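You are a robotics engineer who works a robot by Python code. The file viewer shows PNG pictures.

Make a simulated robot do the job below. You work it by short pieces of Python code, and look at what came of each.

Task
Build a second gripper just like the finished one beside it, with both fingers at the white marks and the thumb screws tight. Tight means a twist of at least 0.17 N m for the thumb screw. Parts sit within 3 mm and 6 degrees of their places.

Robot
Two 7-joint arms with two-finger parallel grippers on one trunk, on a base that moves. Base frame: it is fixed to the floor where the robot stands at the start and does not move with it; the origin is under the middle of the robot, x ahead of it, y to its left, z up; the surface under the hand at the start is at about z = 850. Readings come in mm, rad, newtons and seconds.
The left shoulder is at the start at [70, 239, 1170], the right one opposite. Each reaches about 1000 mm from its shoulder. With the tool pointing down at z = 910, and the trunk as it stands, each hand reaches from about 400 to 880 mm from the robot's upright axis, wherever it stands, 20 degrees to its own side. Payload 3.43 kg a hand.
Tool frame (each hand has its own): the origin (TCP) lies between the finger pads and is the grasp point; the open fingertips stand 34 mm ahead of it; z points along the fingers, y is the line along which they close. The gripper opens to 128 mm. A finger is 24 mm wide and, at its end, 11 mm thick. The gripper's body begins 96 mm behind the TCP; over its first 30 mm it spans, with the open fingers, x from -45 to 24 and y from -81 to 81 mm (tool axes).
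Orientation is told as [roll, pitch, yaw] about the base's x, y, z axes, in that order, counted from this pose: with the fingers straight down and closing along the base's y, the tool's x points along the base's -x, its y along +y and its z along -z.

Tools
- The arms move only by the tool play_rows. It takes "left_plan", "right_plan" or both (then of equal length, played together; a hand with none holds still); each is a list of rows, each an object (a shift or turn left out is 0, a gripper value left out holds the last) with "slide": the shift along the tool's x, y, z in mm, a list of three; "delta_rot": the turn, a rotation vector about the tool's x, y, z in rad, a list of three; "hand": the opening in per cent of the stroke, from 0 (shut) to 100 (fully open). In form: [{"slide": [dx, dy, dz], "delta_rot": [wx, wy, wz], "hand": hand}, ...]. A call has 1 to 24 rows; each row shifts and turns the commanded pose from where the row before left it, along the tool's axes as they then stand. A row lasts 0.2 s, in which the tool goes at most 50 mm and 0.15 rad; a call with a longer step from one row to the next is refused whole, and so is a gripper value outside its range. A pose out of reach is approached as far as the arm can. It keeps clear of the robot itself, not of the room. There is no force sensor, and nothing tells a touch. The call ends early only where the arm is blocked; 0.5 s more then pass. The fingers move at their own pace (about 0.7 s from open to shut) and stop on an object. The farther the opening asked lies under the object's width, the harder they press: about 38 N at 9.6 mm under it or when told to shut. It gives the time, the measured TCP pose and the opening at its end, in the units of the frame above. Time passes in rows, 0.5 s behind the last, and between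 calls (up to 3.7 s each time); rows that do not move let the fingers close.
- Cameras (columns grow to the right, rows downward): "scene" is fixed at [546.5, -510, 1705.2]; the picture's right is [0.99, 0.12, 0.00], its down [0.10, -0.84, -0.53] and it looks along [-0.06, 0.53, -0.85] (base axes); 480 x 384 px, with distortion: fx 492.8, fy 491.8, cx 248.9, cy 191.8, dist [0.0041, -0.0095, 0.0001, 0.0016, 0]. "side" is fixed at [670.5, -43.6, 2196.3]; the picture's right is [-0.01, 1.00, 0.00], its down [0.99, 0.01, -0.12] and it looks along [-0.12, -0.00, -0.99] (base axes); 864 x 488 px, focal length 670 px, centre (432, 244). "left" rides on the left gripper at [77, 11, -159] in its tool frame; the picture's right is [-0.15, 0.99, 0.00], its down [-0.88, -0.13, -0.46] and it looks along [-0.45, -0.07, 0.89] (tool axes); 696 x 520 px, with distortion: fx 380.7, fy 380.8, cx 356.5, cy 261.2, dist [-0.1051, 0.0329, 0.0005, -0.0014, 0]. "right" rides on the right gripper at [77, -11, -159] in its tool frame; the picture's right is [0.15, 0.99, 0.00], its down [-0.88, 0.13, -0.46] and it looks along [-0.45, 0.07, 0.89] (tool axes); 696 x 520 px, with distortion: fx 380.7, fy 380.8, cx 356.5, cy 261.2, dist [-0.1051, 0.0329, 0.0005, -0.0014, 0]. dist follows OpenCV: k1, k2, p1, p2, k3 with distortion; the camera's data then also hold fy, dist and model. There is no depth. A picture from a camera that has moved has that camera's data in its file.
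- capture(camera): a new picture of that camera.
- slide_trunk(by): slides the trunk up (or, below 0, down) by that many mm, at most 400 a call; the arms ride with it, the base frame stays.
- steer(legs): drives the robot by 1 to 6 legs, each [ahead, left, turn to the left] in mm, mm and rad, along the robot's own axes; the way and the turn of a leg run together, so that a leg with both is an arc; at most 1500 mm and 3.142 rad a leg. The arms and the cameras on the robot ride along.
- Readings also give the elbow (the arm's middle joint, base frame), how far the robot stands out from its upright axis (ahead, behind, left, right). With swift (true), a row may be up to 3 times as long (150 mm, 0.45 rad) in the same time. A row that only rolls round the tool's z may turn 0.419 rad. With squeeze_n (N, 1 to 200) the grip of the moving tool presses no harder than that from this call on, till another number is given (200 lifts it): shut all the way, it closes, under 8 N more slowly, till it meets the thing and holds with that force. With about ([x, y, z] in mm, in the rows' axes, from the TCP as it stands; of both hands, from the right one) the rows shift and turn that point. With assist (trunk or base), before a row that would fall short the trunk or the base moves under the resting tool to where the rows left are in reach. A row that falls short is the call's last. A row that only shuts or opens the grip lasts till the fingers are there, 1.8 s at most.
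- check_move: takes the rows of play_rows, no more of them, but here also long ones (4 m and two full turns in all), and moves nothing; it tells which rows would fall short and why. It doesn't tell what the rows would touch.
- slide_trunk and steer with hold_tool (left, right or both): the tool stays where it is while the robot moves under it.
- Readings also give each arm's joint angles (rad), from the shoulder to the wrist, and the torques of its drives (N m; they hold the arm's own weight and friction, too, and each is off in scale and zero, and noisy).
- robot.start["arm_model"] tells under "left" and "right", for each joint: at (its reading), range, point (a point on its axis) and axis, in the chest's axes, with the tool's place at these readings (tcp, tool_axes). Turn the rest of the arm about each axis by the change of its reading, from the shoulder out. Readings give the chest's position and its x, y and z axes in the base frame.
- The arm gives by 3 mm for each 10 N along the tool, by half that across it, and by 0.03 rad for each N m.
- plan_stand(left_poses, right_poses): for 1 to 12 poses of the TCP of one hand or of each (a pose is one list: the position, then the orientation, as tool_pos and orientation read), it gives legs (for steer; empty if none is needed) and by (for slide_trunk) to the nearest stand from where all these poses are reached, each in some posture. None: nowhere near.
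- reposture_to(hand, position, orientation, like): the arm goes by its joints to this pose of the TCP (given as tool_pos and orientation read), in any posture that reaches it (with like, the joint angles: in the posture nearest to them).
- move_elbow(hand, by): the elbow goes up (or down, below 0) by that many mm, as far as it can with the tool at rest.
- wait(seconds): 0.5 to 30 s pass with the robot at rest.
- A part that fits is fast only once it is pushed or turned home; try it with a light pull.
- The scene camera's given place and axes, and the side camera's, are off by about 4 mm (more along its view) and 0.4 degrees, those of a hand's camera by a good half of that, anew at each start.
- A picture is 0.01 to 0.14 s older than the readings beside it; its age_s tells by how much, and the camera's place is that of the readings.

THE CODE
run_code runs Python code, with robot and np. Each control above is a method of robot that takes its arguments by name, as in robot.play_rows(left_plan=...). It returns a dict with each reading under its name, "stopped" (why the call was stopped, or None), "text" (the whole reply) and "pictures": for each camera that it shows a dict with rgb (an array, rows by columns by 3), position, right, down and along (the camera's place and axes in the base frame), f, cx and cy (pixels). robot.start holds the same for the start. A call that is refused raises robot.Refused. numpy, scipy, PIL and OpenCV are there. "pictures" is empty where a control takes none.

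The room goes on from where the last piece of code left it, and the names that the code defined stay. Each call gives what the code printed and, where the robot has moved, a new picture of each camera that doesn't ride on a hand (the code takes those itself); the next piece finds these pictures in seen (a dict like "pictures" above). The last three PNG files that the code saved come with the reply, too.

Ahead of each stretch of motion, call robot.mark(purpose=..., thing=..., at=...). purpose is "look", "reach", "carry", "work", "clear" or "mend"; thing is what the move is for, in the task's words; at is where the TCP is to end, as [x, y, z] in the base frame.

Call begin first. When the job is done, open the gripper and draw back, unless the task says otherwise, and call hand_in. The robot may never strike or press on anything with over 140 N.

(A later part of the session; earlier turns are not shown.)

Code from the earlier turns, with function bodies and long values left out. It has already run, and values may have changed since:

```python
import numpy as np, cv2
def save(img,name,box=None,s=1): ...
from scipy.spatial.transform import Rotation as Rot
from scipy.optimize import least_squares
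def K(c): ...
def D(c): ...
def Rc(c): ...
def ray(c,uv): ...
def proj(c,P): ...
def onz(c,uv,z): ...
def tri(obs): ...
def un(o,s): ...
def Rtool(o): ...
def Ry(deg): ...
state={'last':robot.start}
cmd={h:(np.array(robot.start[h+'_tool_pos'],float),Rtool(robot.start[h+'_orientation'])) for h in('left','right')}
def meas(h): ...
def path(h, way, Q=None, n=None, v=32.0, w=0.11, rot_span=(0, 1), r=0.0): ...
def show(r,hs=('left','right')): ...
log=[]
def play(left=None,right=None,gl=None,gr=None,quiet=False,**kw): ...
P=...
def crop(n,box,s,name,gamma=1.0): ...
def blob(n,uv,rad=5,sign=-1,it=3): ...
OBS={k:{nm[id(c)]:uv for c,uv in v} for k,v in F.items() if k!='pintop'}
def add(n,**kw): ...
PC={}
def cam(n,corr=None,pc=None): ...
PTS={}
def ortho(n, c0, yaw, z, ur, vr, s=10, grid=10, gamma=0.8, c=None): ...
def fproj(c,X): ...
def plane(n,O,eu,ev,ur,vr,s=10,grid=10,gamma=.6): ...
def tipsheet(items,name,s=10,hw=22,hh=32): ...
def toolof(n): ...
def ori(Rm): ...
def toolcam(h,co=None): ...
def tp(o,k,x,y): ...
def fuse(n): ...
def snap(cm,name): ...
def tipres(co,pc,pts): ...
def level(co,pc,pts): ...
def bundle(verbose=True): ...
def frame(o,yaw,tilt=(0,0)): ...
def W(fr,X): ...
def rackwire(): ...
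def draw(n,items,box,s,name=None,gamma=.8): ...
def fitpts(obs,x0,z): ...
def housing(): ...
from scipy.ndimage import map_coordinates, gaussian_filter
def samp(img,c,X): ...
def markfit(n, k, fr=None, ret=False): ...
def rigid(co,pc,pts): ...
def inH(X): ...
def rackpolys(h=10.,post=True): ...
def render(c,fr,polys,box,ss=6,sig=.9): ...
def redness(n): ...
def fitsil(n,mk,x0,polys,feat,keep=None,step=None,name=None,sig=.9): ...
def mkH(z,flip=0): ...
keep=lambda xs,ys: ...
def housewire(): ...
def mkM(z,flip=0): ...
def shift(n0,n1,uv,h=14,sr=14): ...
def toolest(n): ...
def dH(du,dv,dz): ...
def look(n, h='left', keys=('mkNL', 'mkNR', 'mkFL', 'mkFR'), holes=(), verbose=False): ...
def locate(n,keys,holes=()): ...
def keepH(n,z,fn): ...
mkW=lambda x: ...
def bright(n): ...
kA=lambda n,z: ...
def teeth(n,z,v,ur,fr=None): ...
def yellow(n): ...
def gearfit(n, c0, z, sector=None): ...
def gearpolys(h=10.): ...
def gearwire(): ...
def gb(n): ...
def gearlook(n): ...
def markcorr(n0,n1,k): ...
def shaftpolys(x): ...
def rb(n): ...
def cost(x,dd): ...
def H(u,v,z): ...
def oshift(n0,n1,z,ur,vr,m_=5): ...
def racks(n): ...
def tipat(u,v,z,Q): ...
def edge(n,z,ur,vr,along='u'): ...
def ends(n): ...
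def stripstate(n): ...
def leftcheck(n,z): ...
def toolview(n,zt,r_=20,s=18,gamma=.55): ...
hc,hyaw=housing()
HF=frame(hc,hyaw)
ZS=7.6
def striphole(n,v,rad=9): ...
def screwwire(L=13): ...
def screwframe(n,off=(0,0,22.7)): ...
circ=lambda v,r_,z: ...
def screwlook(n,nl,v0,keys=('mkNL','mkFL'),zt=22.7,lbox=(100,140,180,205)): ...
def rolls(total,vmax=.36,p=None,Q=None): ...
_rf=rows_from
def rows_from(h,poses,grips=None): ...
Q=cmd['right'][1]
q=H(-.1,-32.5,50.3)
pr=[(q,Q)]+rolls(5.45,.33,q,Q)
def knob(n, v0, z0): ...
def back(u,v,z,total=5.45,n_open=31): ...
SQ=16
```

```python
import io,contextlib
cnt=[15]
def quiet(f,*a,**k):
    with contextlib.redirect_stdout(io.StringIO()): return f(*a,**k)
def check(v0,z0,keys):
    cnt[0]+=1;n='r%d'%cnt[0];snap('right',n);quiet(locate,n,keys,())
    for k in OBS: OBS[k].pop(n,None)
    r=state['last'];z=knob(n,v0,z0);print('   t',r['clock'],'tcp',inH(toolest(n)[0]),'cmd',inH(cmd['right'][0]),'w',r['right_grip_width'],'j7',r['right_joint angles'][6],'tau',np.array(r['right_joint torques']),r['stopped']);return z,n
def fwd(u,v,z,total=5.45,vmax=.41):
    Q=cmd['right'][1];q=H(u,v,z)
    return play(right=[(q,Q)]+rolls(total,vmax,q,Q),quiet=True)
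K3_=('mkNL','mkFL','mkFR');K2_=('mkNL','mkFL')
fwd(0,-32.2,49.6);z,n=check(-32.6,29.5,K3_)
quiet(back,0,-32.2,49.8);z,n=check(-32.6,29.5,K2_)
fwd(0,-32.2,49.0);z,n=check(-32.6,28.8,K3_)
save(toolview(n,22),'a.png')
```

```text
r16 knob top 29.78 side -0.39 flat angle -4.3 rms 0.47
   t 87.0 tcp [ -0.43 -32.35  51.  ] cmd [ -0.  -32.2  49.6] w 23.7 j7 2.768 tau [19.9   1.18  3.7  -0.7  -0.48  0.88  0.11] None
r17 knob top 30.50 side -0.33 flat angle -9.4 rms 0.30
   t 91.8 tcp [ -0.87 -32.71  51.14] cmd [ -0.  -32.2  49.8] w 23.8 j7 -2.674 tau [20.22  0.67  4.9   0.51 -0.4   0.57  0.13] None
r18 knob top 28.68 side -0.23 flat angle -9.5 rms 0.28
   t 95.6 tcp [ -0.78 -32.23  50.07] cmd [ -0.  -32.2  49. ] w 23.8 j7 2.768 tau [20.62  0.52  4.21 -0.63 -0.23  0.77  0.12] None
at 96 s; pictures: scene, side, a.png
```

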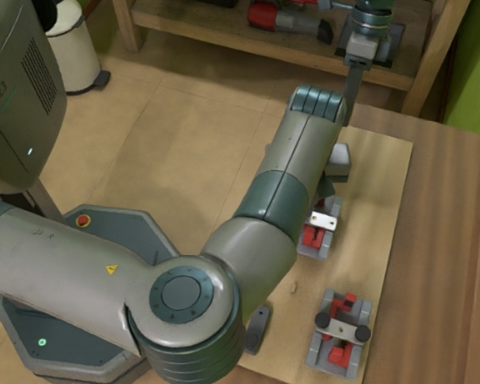

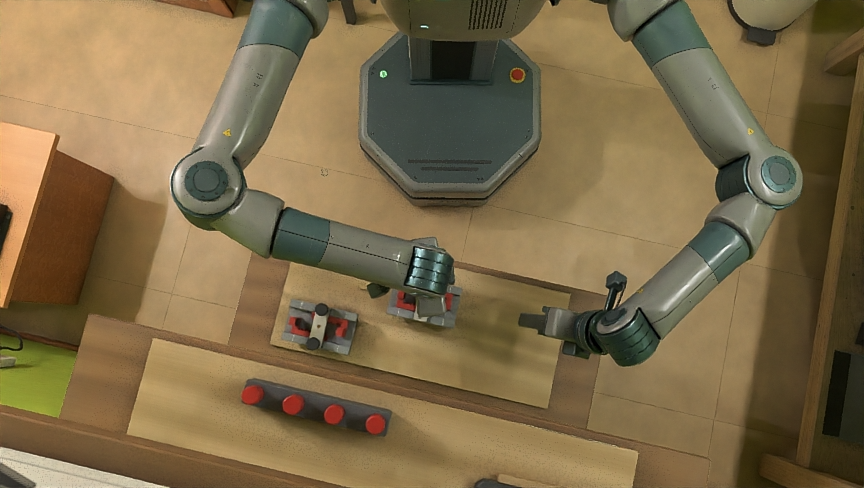

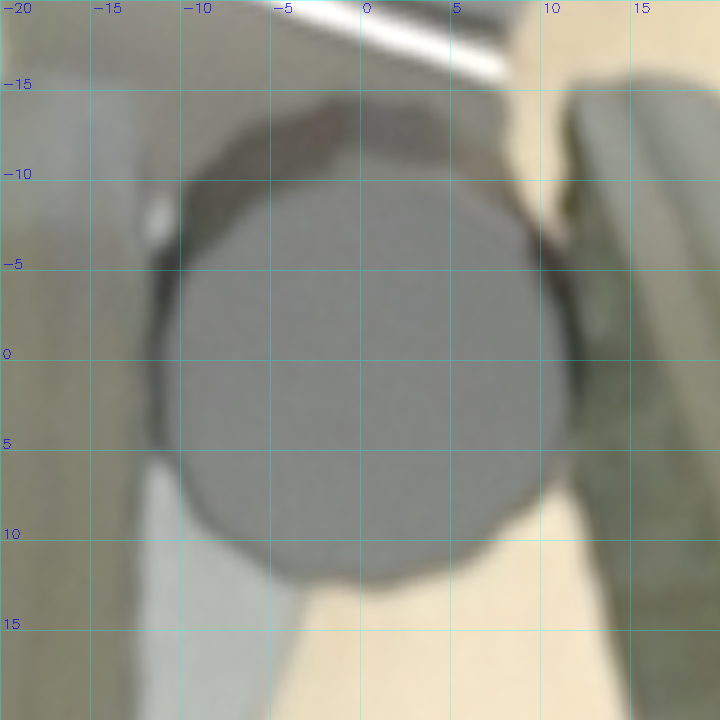

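```python
for zc in(49.1,48.4):
    quiet(back,.3,-32.2,zc);z,n=check(-32.6,z,K2_)
    fwd(.3,-32.2,zc-.7);z,n=check(-32.6,z-.7,K3_)
    if abs(state['last']['right_joint torques'][6]-.12)>.15: break
save(toolview(n,22),'a.png')
```

```text
r19 knob top 29.05 side -0.28 flat angle -12.0 rms 0.40
   t 100.6 tcp [  0.22 -32.23  50.52] cmd [  0.3 -32.2  49.1] w 23.8 j7 -2.67 tau [20.5   0.46  4.54  0.43 -0.31  0.47  0.18] None
r20 knob top 28.28 side -0.08 flat angle -11.6 rms 0.39
   t 104.5 tcp [  0.33 -32.68  49.83] cmd [  0.3 -32.2  48.4] w 23.8 j7 2.77 tau [20.57  0.01  3.76 -0.38 -0.25  0.83  0.2 ] None
r21 knob top 28.13 side -0.22 flat angle 9.7 rms 0.41
   t 109.3 tcp [  0.41 -32.2   48.67] cmd [  0.3 -32.2  48.4] w 23.8 j7 -2.669 tau [19.86  0.73  4.27 -0.35 -0.24  0.71  0.15] None
r22 knob top 28.57 side -0.64 flat angle -4.3 rms 0.41
   t 113.1 tcp [ -0.03 -32.26  48.23] cmd [  0.3 -32.2  47.7] w 23.7 j7 2.768 tau [19.97  0.56  3.82  0.58  0.46  0.91  0.39] None
at 113 s; pictures: scene, side, a.png
```

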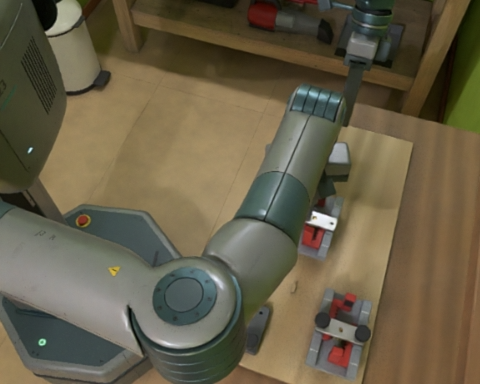

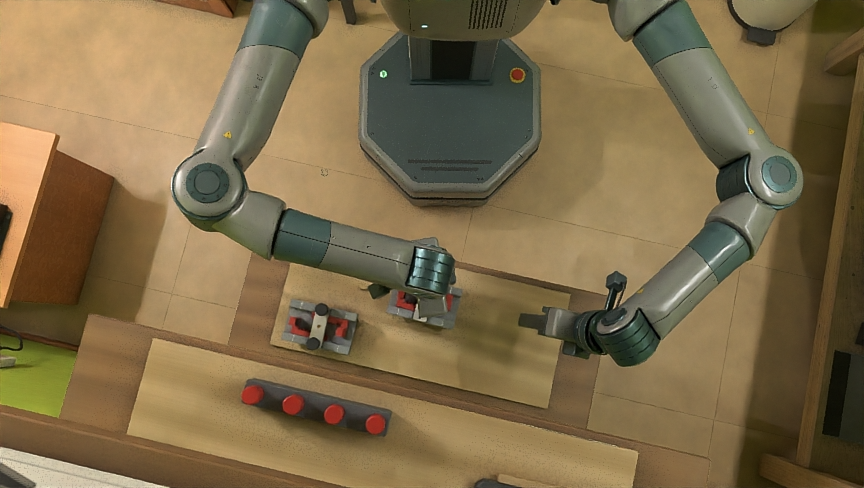

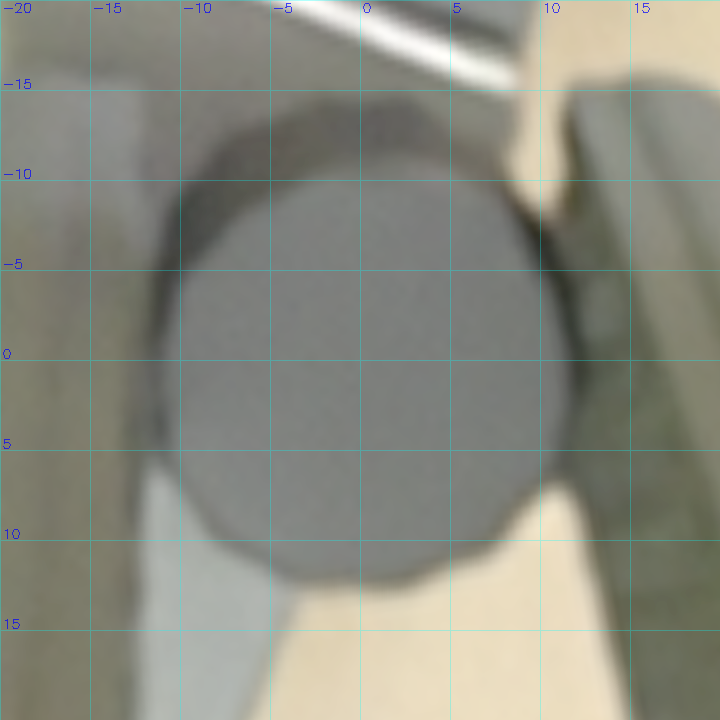

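```python
def lsnap(nl):
    snap('left',nl);PC[nl]=PC['l33'].copy();P[nl].update({k:P['l33'][k] for k in('position','right','down','along')})
lsnap('l36')
def kw(zt,rc=6.5,hk=10,ht=18):
    c=lambda r_,z:[(r_*np.cos(a),r_*np.sin(a),z) for a in np.linspace(0,2*np.pi,29)]
    return [c(12,zt),c(12,zt-hk),c(rc,zt-ht)]
fr=(H(0,-32.6,0),HF[1])
a=draw('l36',[(fr,kw(28.2),(0,255,255)),(HF,circ(-32.6,6.5,ZS),(255,255,0))],(110,140,180,200),11,None,.6);b=draw('l36',[],(110,140,180,200),11,None,.6);save(np.hstack([a,b]),'a.png')
mc=np.mean([PTS[k] for k in('mmNL','mmNR','mmFL','mmFR')],0);MF=frame(mc,hyaw);fm=(W(MF,(0,-32.6,0)),MF[1])
ims=[]
for n in('l5','l10','l11'):
    uv=fproj(cam(n),W(fm,(0,0,18)))[0].astype(int);box=(max(0,uv[0]-35),uv[1]-35,max(0,uv[0]-35)+70,uv[1]+35)
    ims.append(np.vstack([draw(n,[(fm,kw(28.2),(0,255,255)),(fm,circ(0,6.5,ZS),(255,255,0))],box,7,None,.6),draw(n,[],box,7,None,.6)]))
save(np.hstack(ims),'b.png')
draw('r1',[(fm,kw(28.2)[:1],(0,255,255)),((W(MF,(0,32.6,0)),MF[1]),kw(28.2)[:1],(0,255,255)),((W(MF,(0,32.6,0)),MF[1]),kw(25.5)[:1],(255,0,255))],(350,0,480,195),5.5,'c.png',.6);
```

```text
at 113 s; pictures: a.png, b.png, c.png
```

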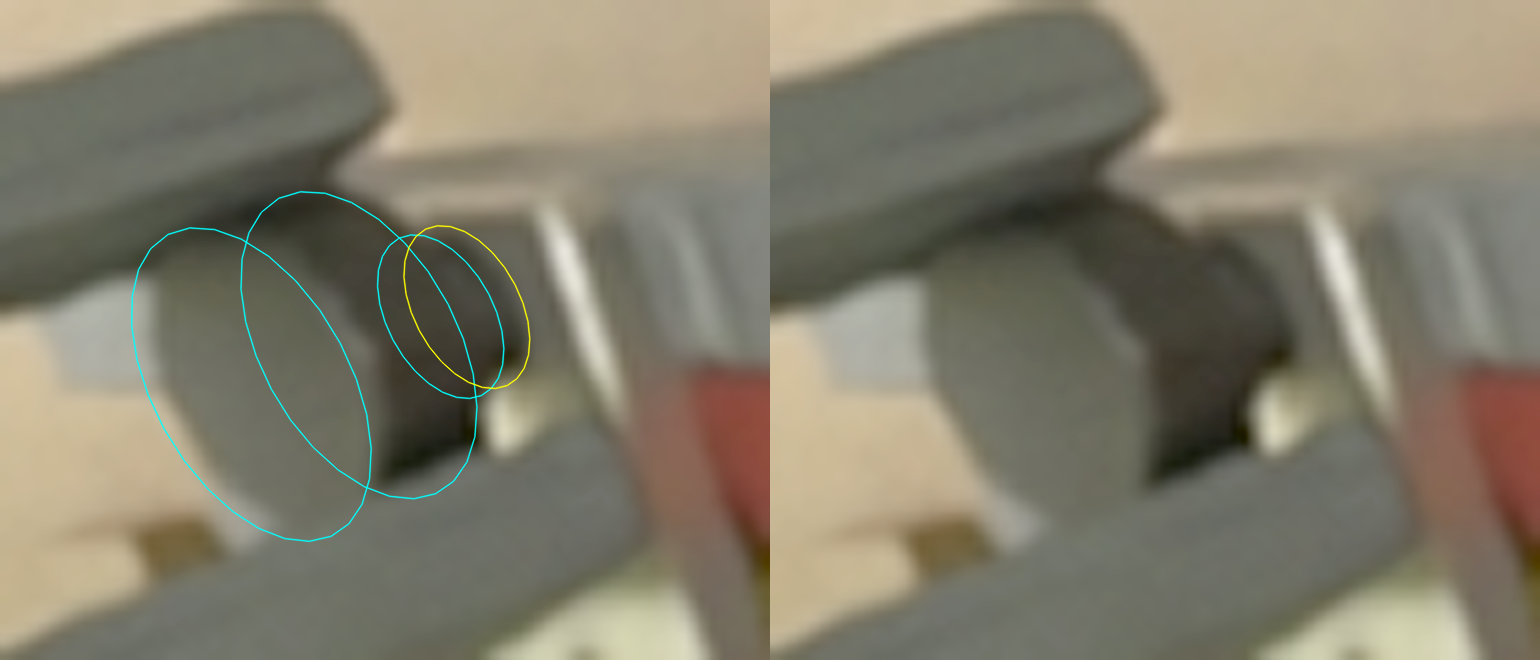

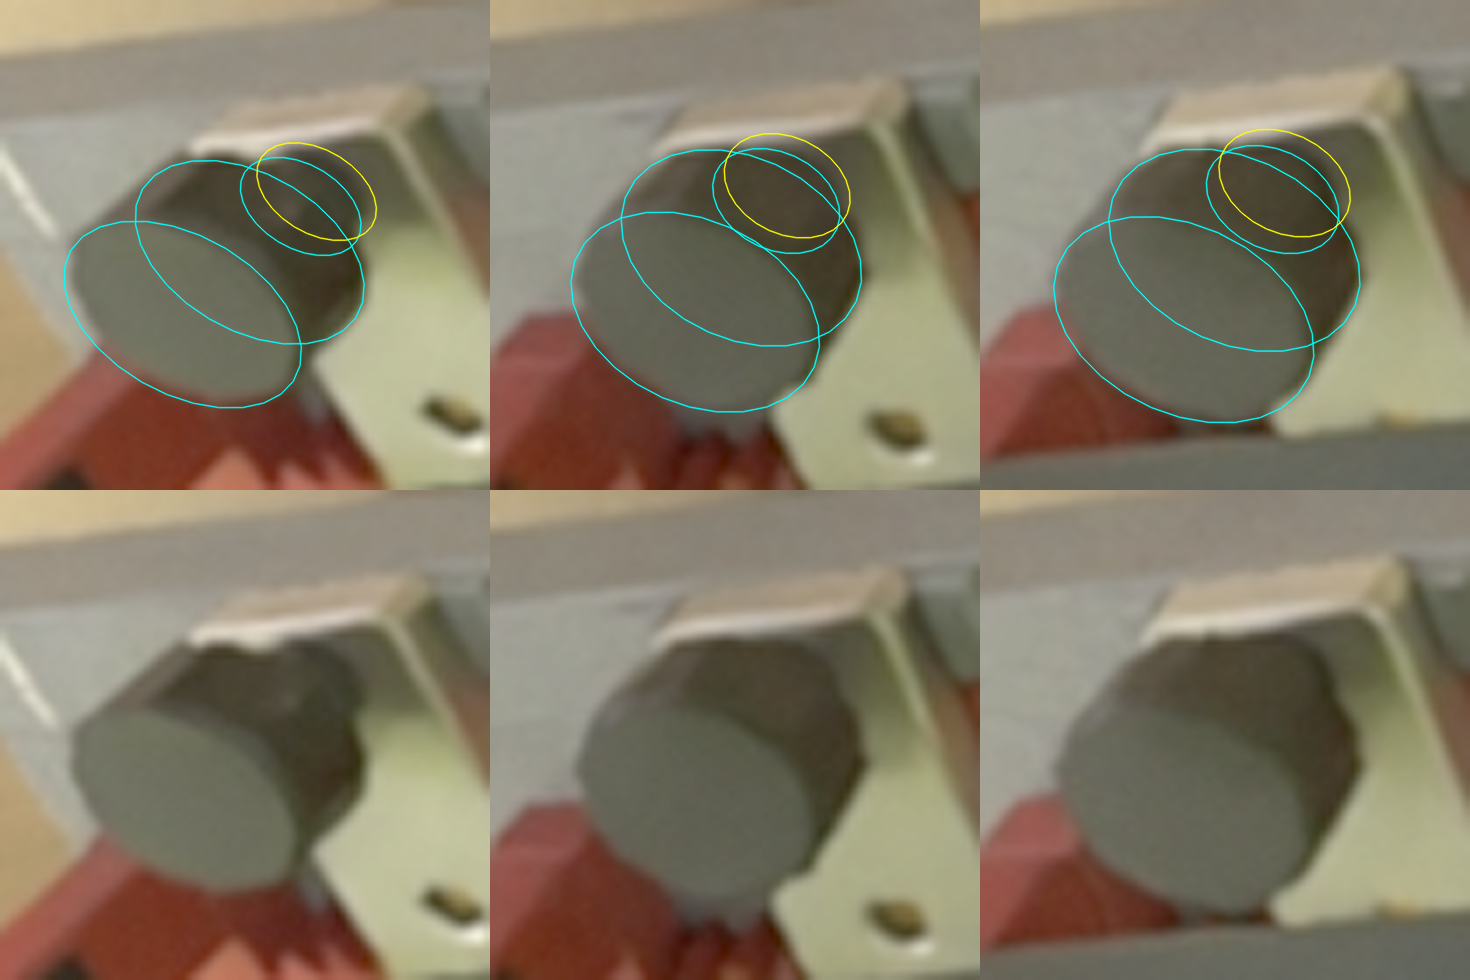

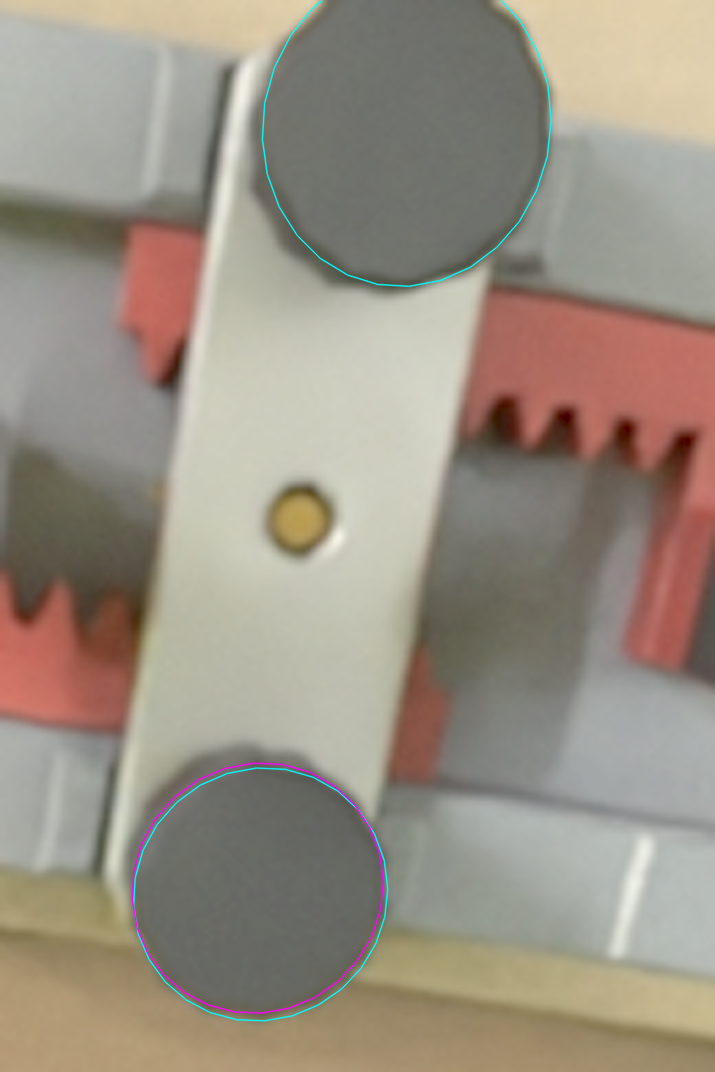

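```python
p,Q=cmd['right']
pr=[(p,Q)]+[(p,Q@Rot.from_rotvec([0,0,a]).as_matrix()) for a in(.04,.09,.14)]
r=play(right=pr,gr=0,squeeze_n=21)
z,n=check(-32.6,27.5,K3_)
print([x['right_joint torques'][6] for x in log[-22:]])
```

```text
right t 114.3 pos [590.8 -55.  952.4] ori [-0.23  0.   90.3 ] w 23.5 err [-0.7  -0.51  0.73] rerr [ 0.   -0.23  0.58] 
  q [ 1.74  0.39 -1.75  1.75 -1.44  1.43  2.9 ] tau [21.39  0.87  4.95 -1.08  0.04  0.74  0.42]
r23 knob top 28.98 side -0.48 flat angle -4.3 rms 0.43
   t 114.3 tcp [ -0.14 -32.32  48.49] cmd [  0.3 -32.2  47.7] w 23.5 j7 2.901 tau [21.39  0.87  4.95 -1.08  0.04  0.74  0.42] None
[0.18, 0.16, 0.21, 0.05, 0.17, 0.17, 0.14, 0.31, 0.16, 0.09, 0.15, 0.11, 0.09, 0.2, 0.11, 0.13, 0.12, 0.18, 0.2, 0.15, 0.39, 0.42]
at 114 s; pictures: scene, side
```

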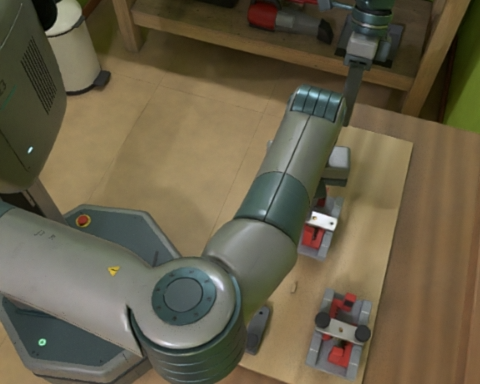

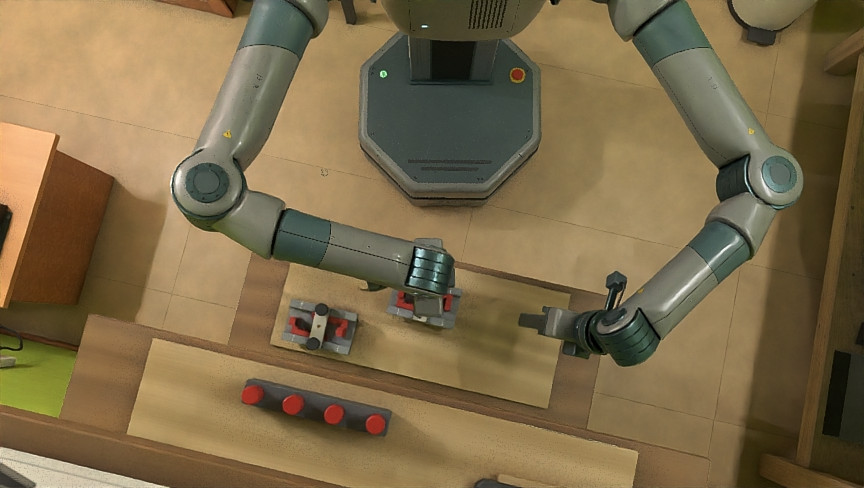

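```python
def withroll(pl,Q0,total,i0,i1):
    w=np.zeros(len(pl));w[i0:i1]=1;w[i0]=w[i1-1]=.5;w*=total/w.sum();assert np.abs(w).max()<.149,np.abs(w).max()
    return [(p,Q0@Rot.from_rotvec([0,0,a]).as_matrix()) for (p,_),a in zip(pl,np.cumsum(w))]
robot.mark(purpose='clear',thing='first thumb screw',at=list(map(float,H(0,-32.5,92))))
p,Q=cmd['right'];r=play(right=[(p,Q)],gr=38,quiet=True);print(r['right_grip_width'],r['right_joint torques'][6])
z,n=check(-32.6,27.5,K3_)
g=np.array([PTS['scrA'][0]+.4,PTS['scrA'][1]+.4,918.6])
robot.mark(purpose='reach',thing='second thumb screw',at=list(map(float,g)))
pr=withroll(path('right',[H(.3,-32.2,98),[g[0],g[1],985],g],n=22,r=28),Q,-2.7,1,21)
for a,A in pr[::3]: print(inH(a),ori(A)[2])
print(robot.check_move(right_plan=rows_from('right',pr))['text'])
r=play(right=pr)
snap('right','rA');save(P['rA']['rgb'],'r.png',None,1.5)
p,Rm=toolest('rA');print(p,Rm.T@(PTS['scrA']-p));save(toolview('rA',p[2]-895.3),'a.png')
lsnap('l37');crop('l37',(90,130,270,260),7,'b.png',.7)
```

```text
38.7 0.21
r24 knob top 28.89 side -0.51 flat angle -2.3 rms 0.31
   t 114.8 tcp [ -1.17 -31.67  50.01] cmd [  0.3 -32.2  47.7] w 38.7 j7 2.906 tau [20.13 -0.47  4.09 -0.64  0.03  0.28  0.21] None
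[  0.3  -32.2   56.47] 89.71659252186981
[ -7.66 -32.46  91.32] 110.07167208572804
[-55.69 -34.01  94.12] 134.49776756235786
[-111.61  -35.83   90.24] 158.9238630389877
[-169.26  -37.69   86.24] -176.65004148438248
[-223.39  -39.45   81.92] -152.22394600775263
[-244.35  -40.13   46.51] -127.79785053112285
[-244.35  -40.13   14.63] -115.58480279280795
every row is in reach
right t 120.2 pos [ 530.3 -293.9  919.5] ori [  -0.11   -0.06 -115.62] w 38.7 err [-1.62 -2.    0.9 ] rerr [-0.    0.13 -0.04] 
  q [ 1.62  0.97 -1.68  2.05 -1.58  1.5  -0.04] tau [15.57 -1.04  4.35  0.48 -0.14  0.18  0.29]
[ 530.12 -293.81  918.85] [ 2.    0.63 23.61]
at 120 s; pictures: scene, side, r.png, a.png, b.png
```

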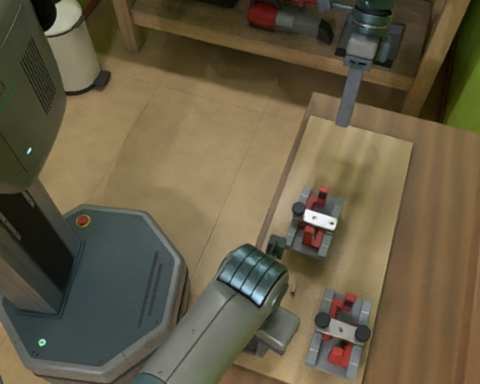

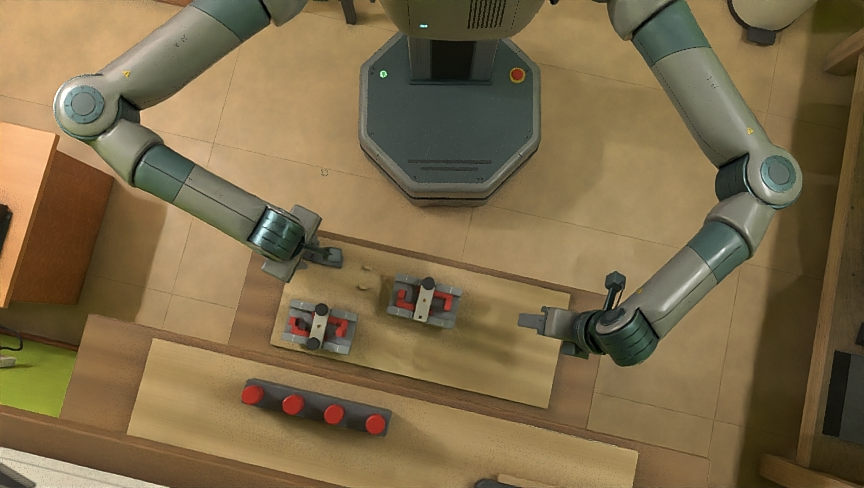

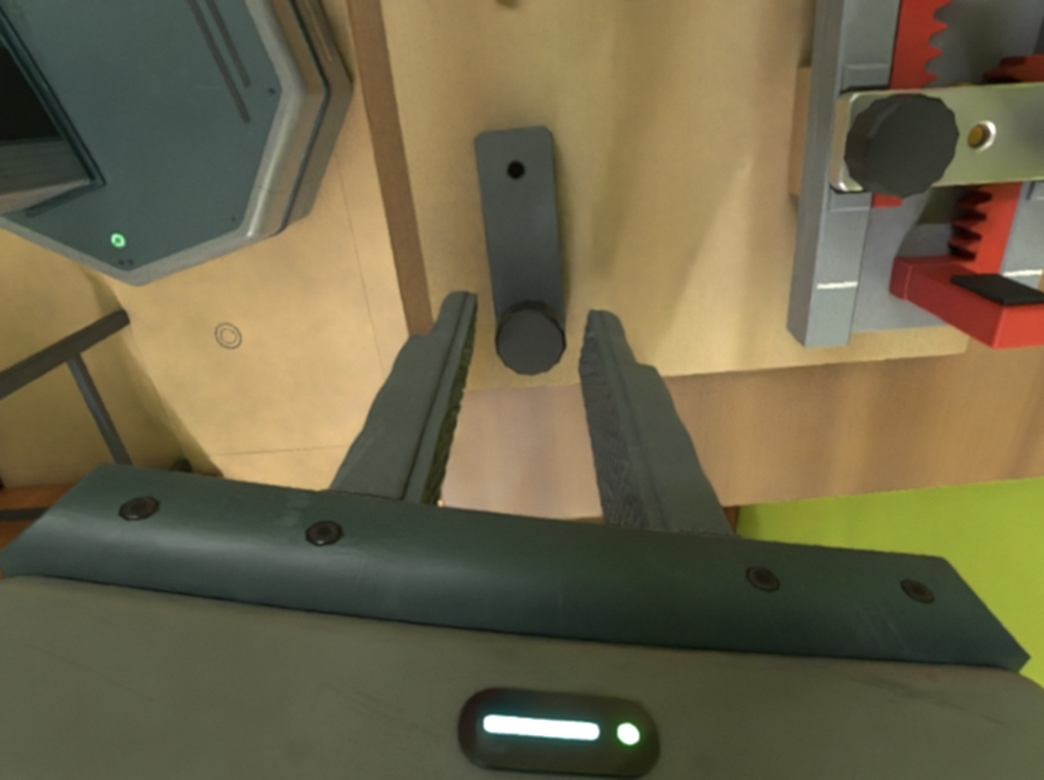

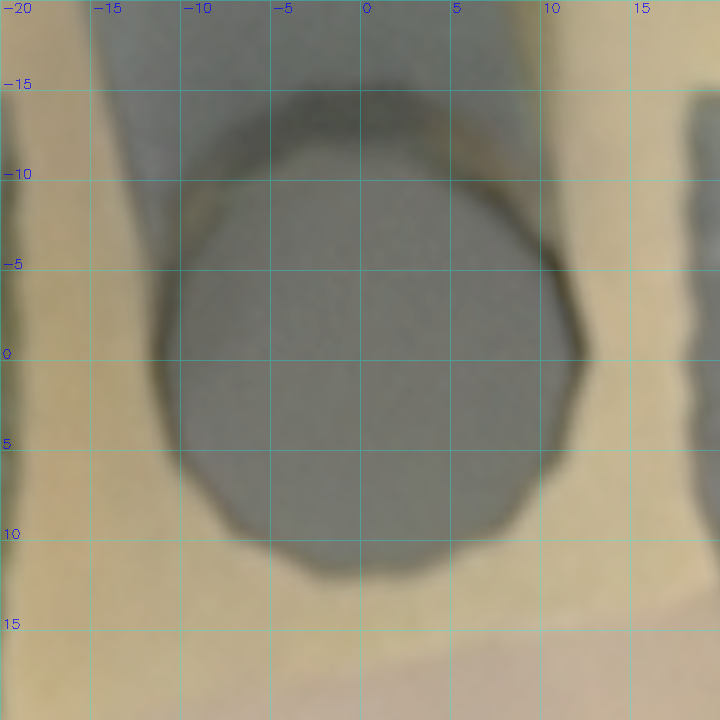

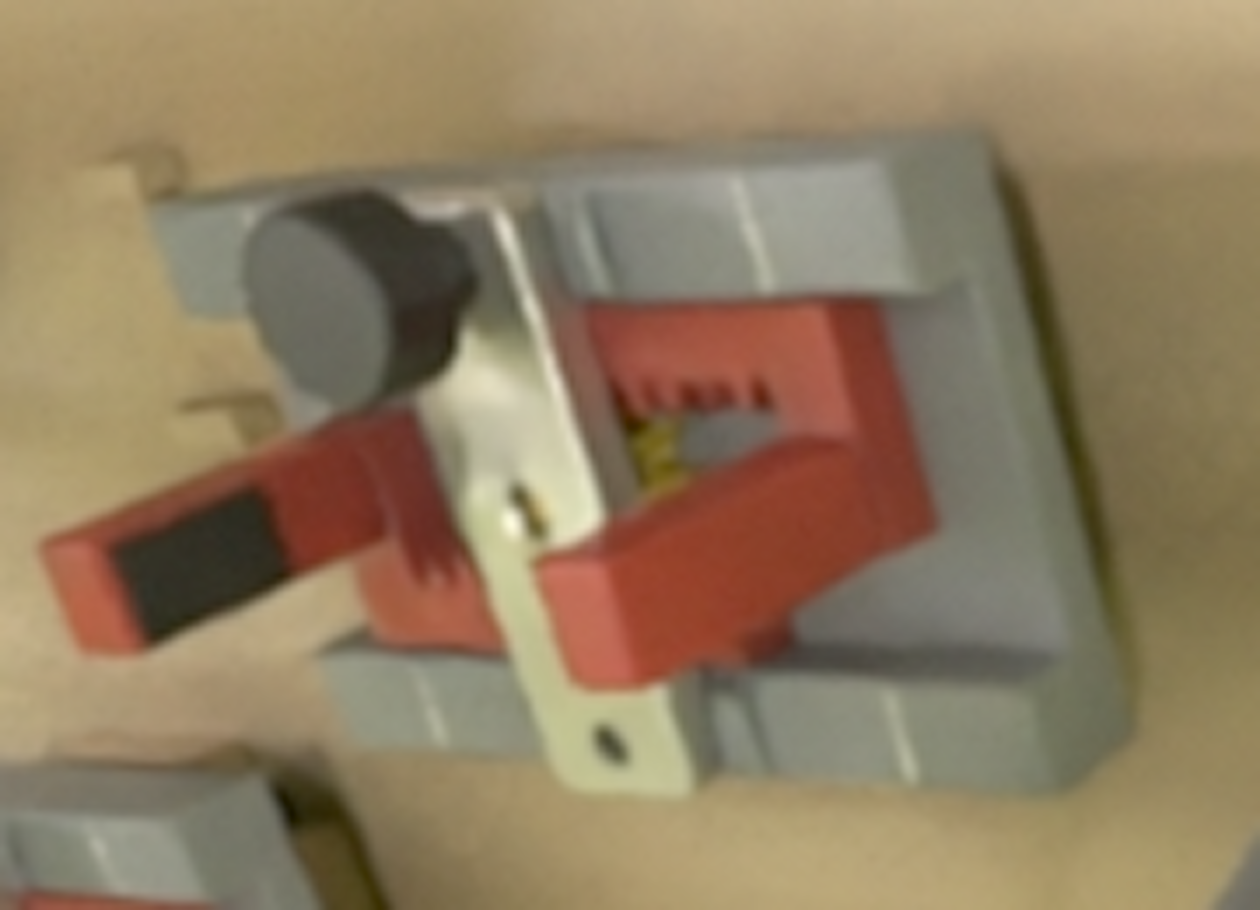

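```python
MKL={'mkNL':(-44.1,-32.45,0),'mkNR':(44.1,-32.45,0),'mkFL':(-44.1,32.45,0),'mkFR':(44.1,32.45,0)}
HF0=HF;hc0,hyaw0=hc.copy(),hyaw
def basefit(n,keys,x0=(0,0,0),c=None):
    # pose of the base (shift in the old base frame, turn) with the camera taken as read
    old={k:PTS[k].copy() for k in MKL};oldpc=PC.get(n)
    if P[n]['hand']=='right': PC[n]=np.zeros(6)
    x=np.array(x0,float);mk=lambda x:frame(W(HF0,(x[0],x[1],0)),hyaw0+x[2])
    for it in range(3):
        for k in MKL: PTS[k]=W(mk(x),MKL[k])
        uv=np.array([markfit(n,k,mk(x)) for k in keys])
        s=least_squares(lambda x:(fproj(cam(n),W(mk(x),[MKL[k] for k in keys]))-uv).ravel(),x);x=s.x
    PTS.update(old)
    if oldpc is not None: PC[n]=oldpc
    print(n,'base',x,'res',np.abs(s.fun).max().round(2),'hand yaw %.2f'%ori(P[n]['tool'][1])[2]);return x
for n in('r14','r16','r18','r20','r22','r23','r24'): basefit(n,K3_,(0,0,-1 if n>'r21' else 0))
for n in('l33','l36','l37'): basefit(n,('mkNR','mkFR','mkFL'),(0,0,-1.5 if n=='l37' else 0))
P['s3']=dict(seen['side'],hand='side');P['c3']=dict(seen['scene'],hand='scene')
save(np.hstack([P['s0']['rgb'][255:345,375:475],P['s3']['rgb'][255:345,375:475]]),'a.png',None,7)
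crop('rA',(500,0,696,250),5,'b.png',.8)
```

```text
r14 base [ 0.24 -1.53 -0.42] res 0.45 hand yaw 97.81
r16 base [-0.34 -1.32 -1.07] res 0.85 hand yaw 97.56
r18 base [ 0.64 -1.72  0.1 ] res 0.62 hand yaw 97.66
r20 base [ 0.61 -1.24 -0.15] res 0.64 hand yaw 97.74
r22 base [ 0.34 -0.76 -1.77] res 0.4 hand yaw 98.04
r23 base [ 0.76 -0.37 -1.89] res 0.51 hand yaw 90.27
r24 base [ 0.82 -0.37 -1.44] res 0.43 hand yaw 89.73
l33 base [-0.11 -0.01 -0.05] res 0.21 hand yaw -11.84
l36 base [-0.8   0.34 -0.82] res 0.53 hand yaw -11.84
l37 base [ 0.58  0.37 -1.19] res 0.35 hand yaw -11.89
at 120 s; pictures: a.png, b.png
```

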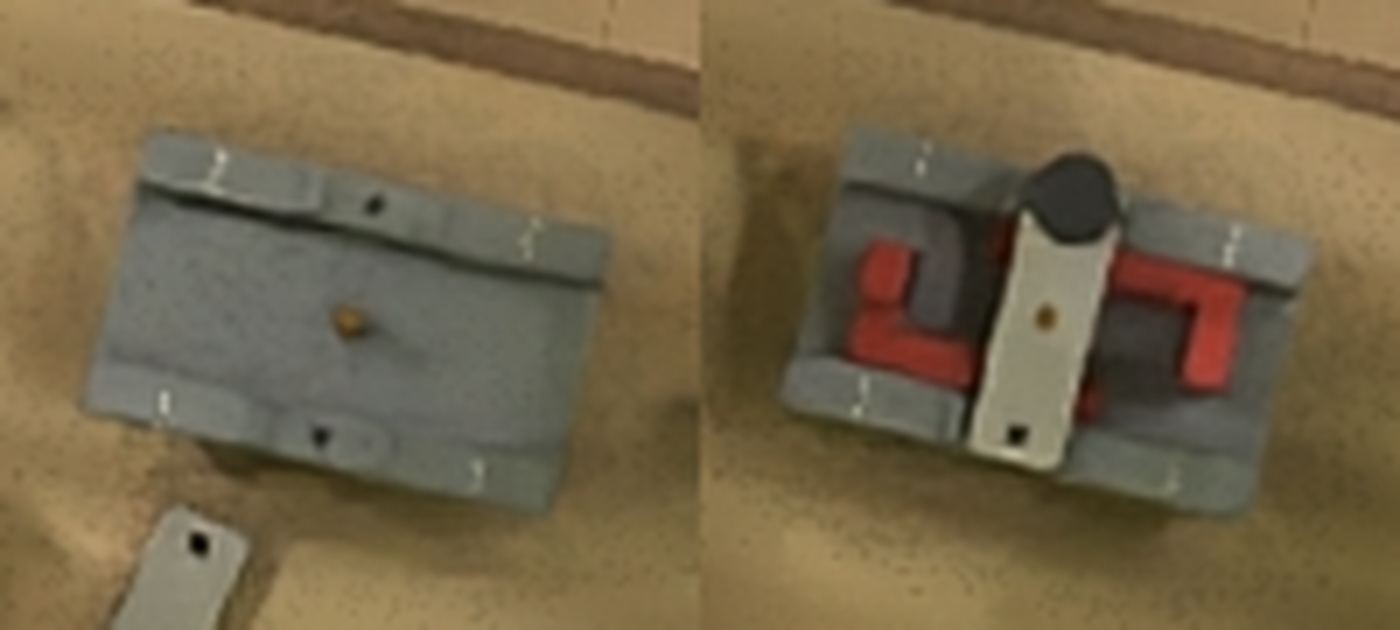

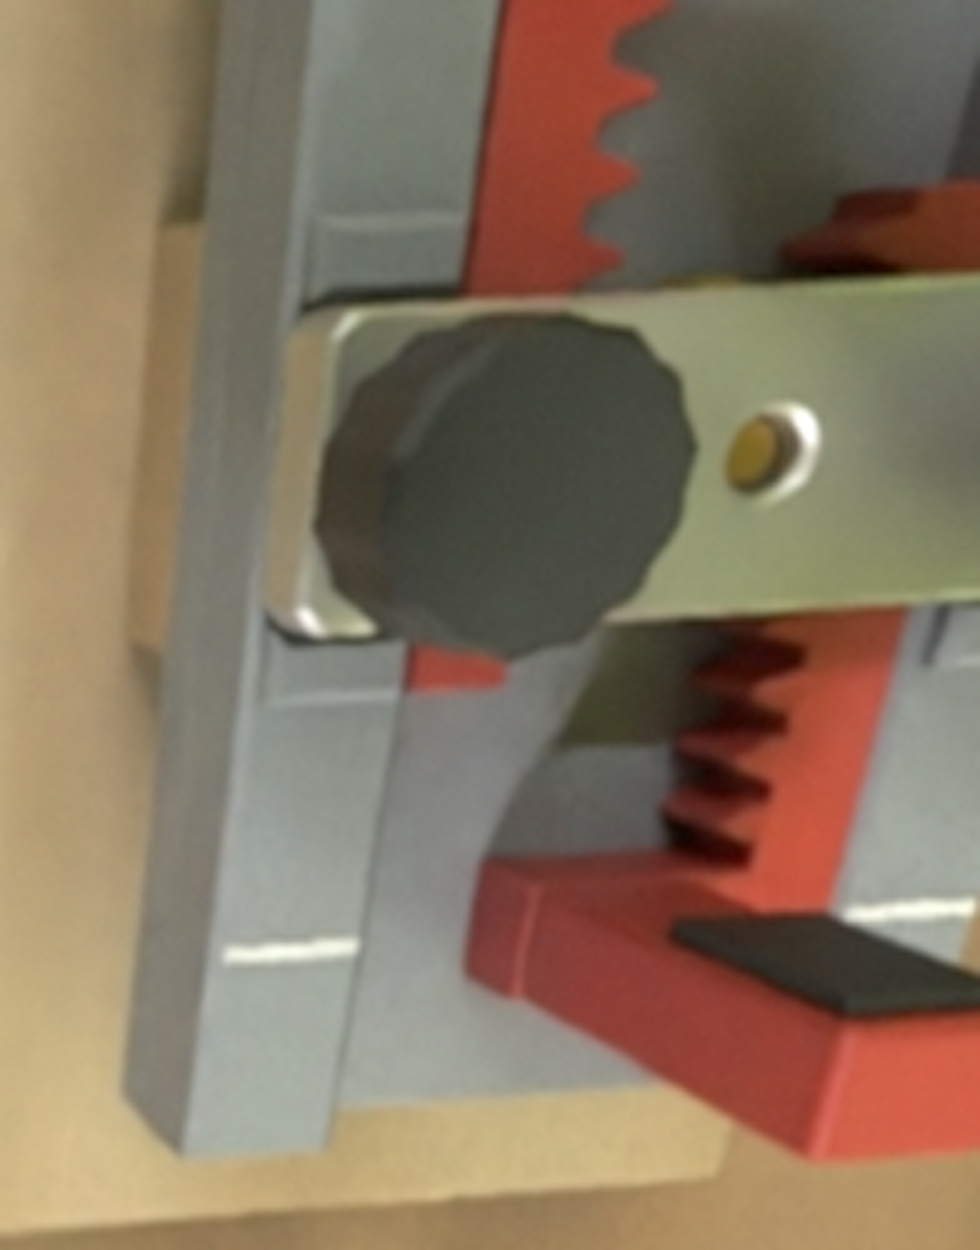

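```python
def setbase(x):
    global HF,hc,hyaw
    HF=frame(W(HF0,(x[0],x[1],0)),hyaw0+x[2]);hc=HF[0];hyaw=hyaw0+x[2]
    for k in MKL: PTS[k]=W(HF,MKL[k])
setbase((.6,.1,-1.35))
p0,Q=cmd['right'];q=p0+Q@np.array([0,.4,.3])
r=play(right=[(q,Q),(q,Q)],gr=[None,0],squeeze_n=16)
snap('right','rB');save(toolview('rB',23.2),'a.png');print(P['rB']['tool'][0])
assert 21<r['right_grip_width']<26
robot.mark(purpose='carry',thing='second thumb screw to the far hole',at=list(map(float,H(0,32.5,56))))
first=[(q+[0,0,z],Q) for z in(4,11,21)]
kc=cmd['right'];cmd['right']=first[-1]
pr=first+path('right',[[q[0],q[1],1015],H(0,32.5,116),H(0,32.5,66)],n=21,r=26);cmd['right']=kc
pr=withroll(pr,Q,-np.radians(165.6),1,22)
for a,A in pr[2::2]: print(inH(a),ori(A)[2])
print(robot.check_move(right_plan=rows_from('right',pr))['text'])
r=play(right=pr)
snap('right','rC');save(P['rC']['rgb'],'r.png',None,2)
lsnap('l38');crop('l38',(90,150,270,290),7,'b.png',.7)
```

```text
right t 121.6 pos [ 529.7 -291.4  918.8] ori [   0.06    0.17 -115.57] w 23.8 err [-2.58  0.67  0.5 ] rerr [ 0.13 -0.13  0.02] 
  q [ 1.62  0.97 -1.68  2.06 -1.58  1.5  -0.04] tau [15.34 -0.53  4.53  0.82 -0.16  0.12  0.22]
[ 529.69 -291.24  918.4 ]
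[-245.91  -34.05   35.33] -103.16480279280796
[-245.91  -34.05   57.11] -86.60480279280793
[-245.83  -34.03   86.84] -70.04480279280793
[-225.41  -28.5   111.19] -53.48480279280795
[-186.81  -18.06  112.22] -36.92480279280796
[-145.93   -6.99  113.05] -20.364802792807975
[-104.6     4.19  113.89] -3.8048027928079917
[-64.63  15.01 114.69] 12.755197207191998
[-27.82  24.97 115.44] 29.315197207191986
[ -1.69  32.04 101.58] 45.87519720719195
[-0.   32.5  75.78] 50.01519720719196
every row is in reach
right t 126.8 pos [652.6 -68.2 972.3] ori [ 0.   -0.23 49.85] w 23.8 err [-2.12  0.47  2.33] rerr [ 0.18 -0.15 -0.17] 
  q [ 1.65  0.37 -1.56  1.52 -1.5   1.61 -2.86] tau [21.14 -0.3   4.35 -0.06 -0.15  0.23  0.15]
at 127 s; pictures: scene, side, a.png, r.png, b.png
```

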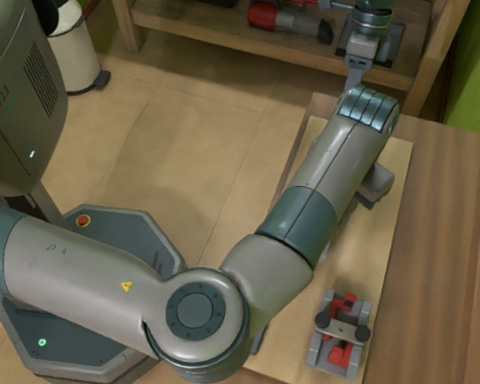

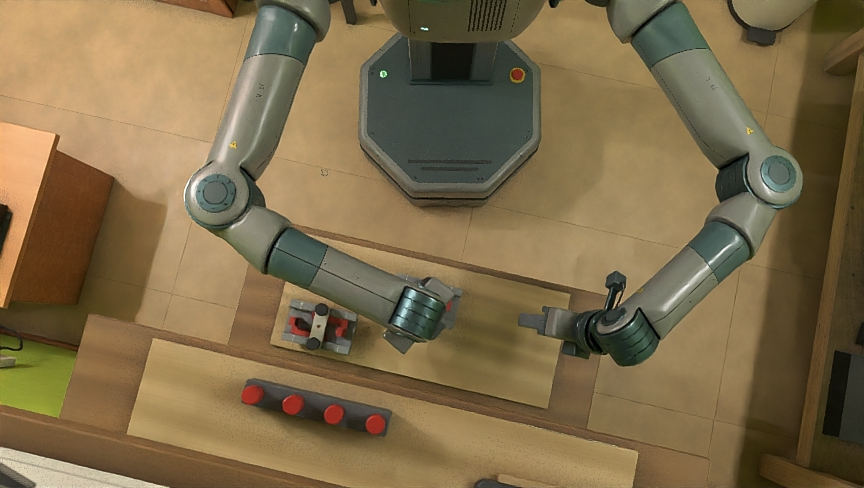

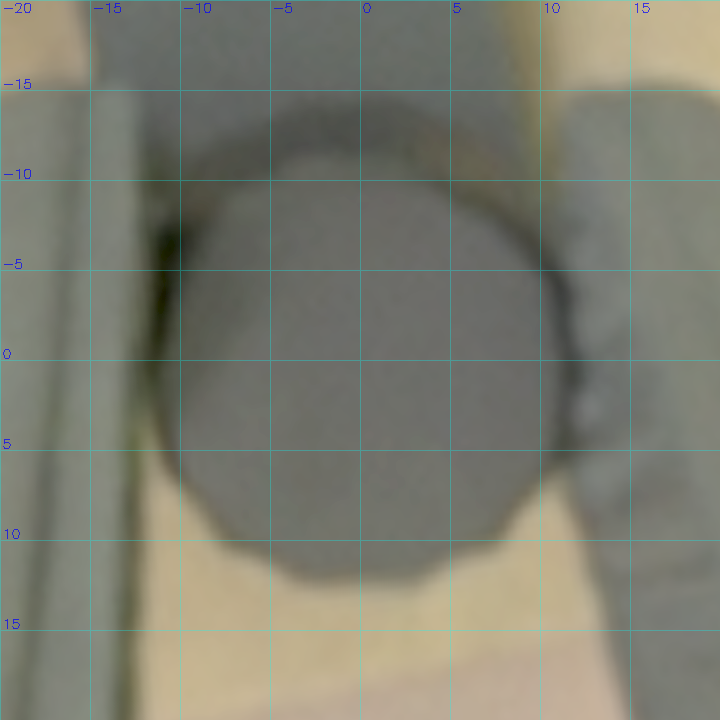

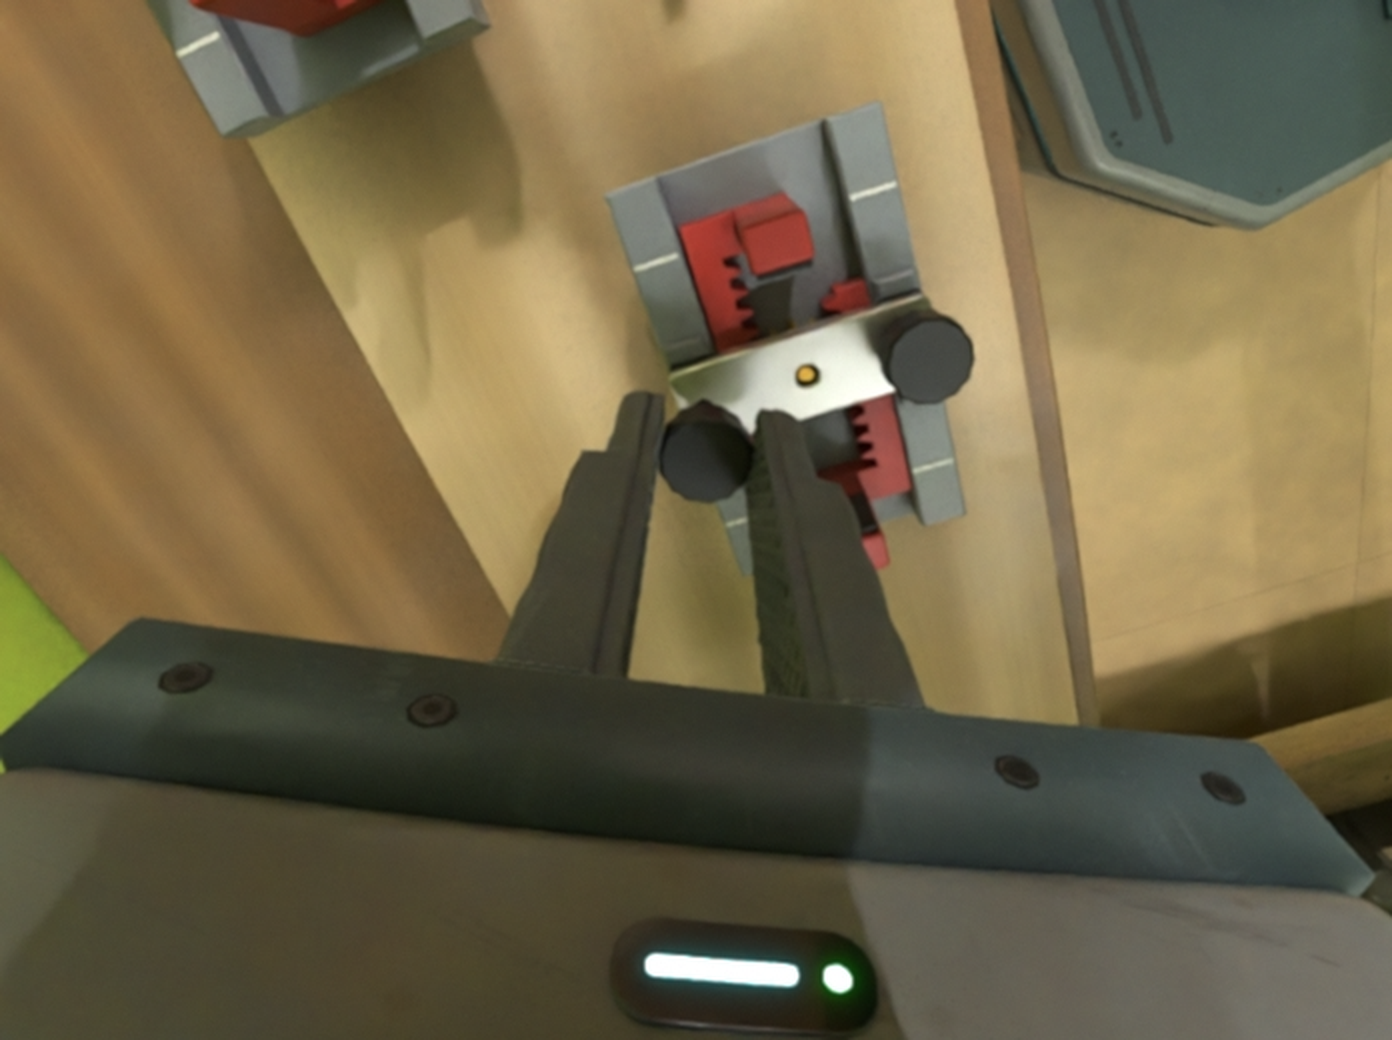

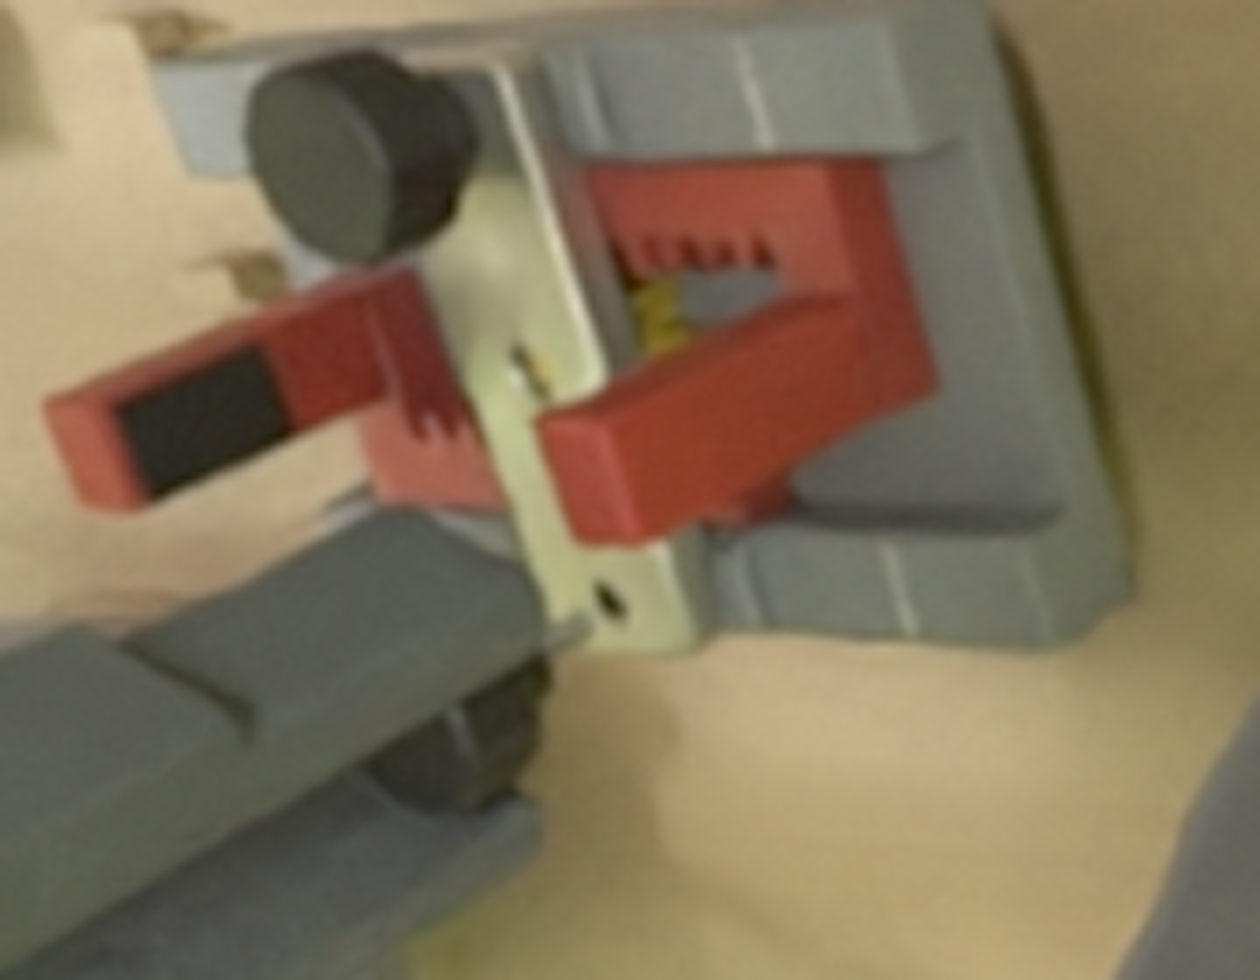

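```python
print(cmd['right'], inH(cmd['right'][0]))
print(list(P.keys())[-6:])
crop('rC',(200,150,520,390),3,'a.png',0.8)
crop('l38',(150,100,550,400),2.5,'b.png',0.8)
```

```text
(array([654.72, -68.67, 969.97]), array([[-0.64, -0.77,  0.  ],
       [-0.77,  0.64,  0.  ],
       [ 0.  ,  0.  , -1.  ]])) [-0.  32.5 66. ]
['l37', 's3', 'c3', 'rB', 'rC', 'l38']
at 127 s; pictures: a.png, b.png
```

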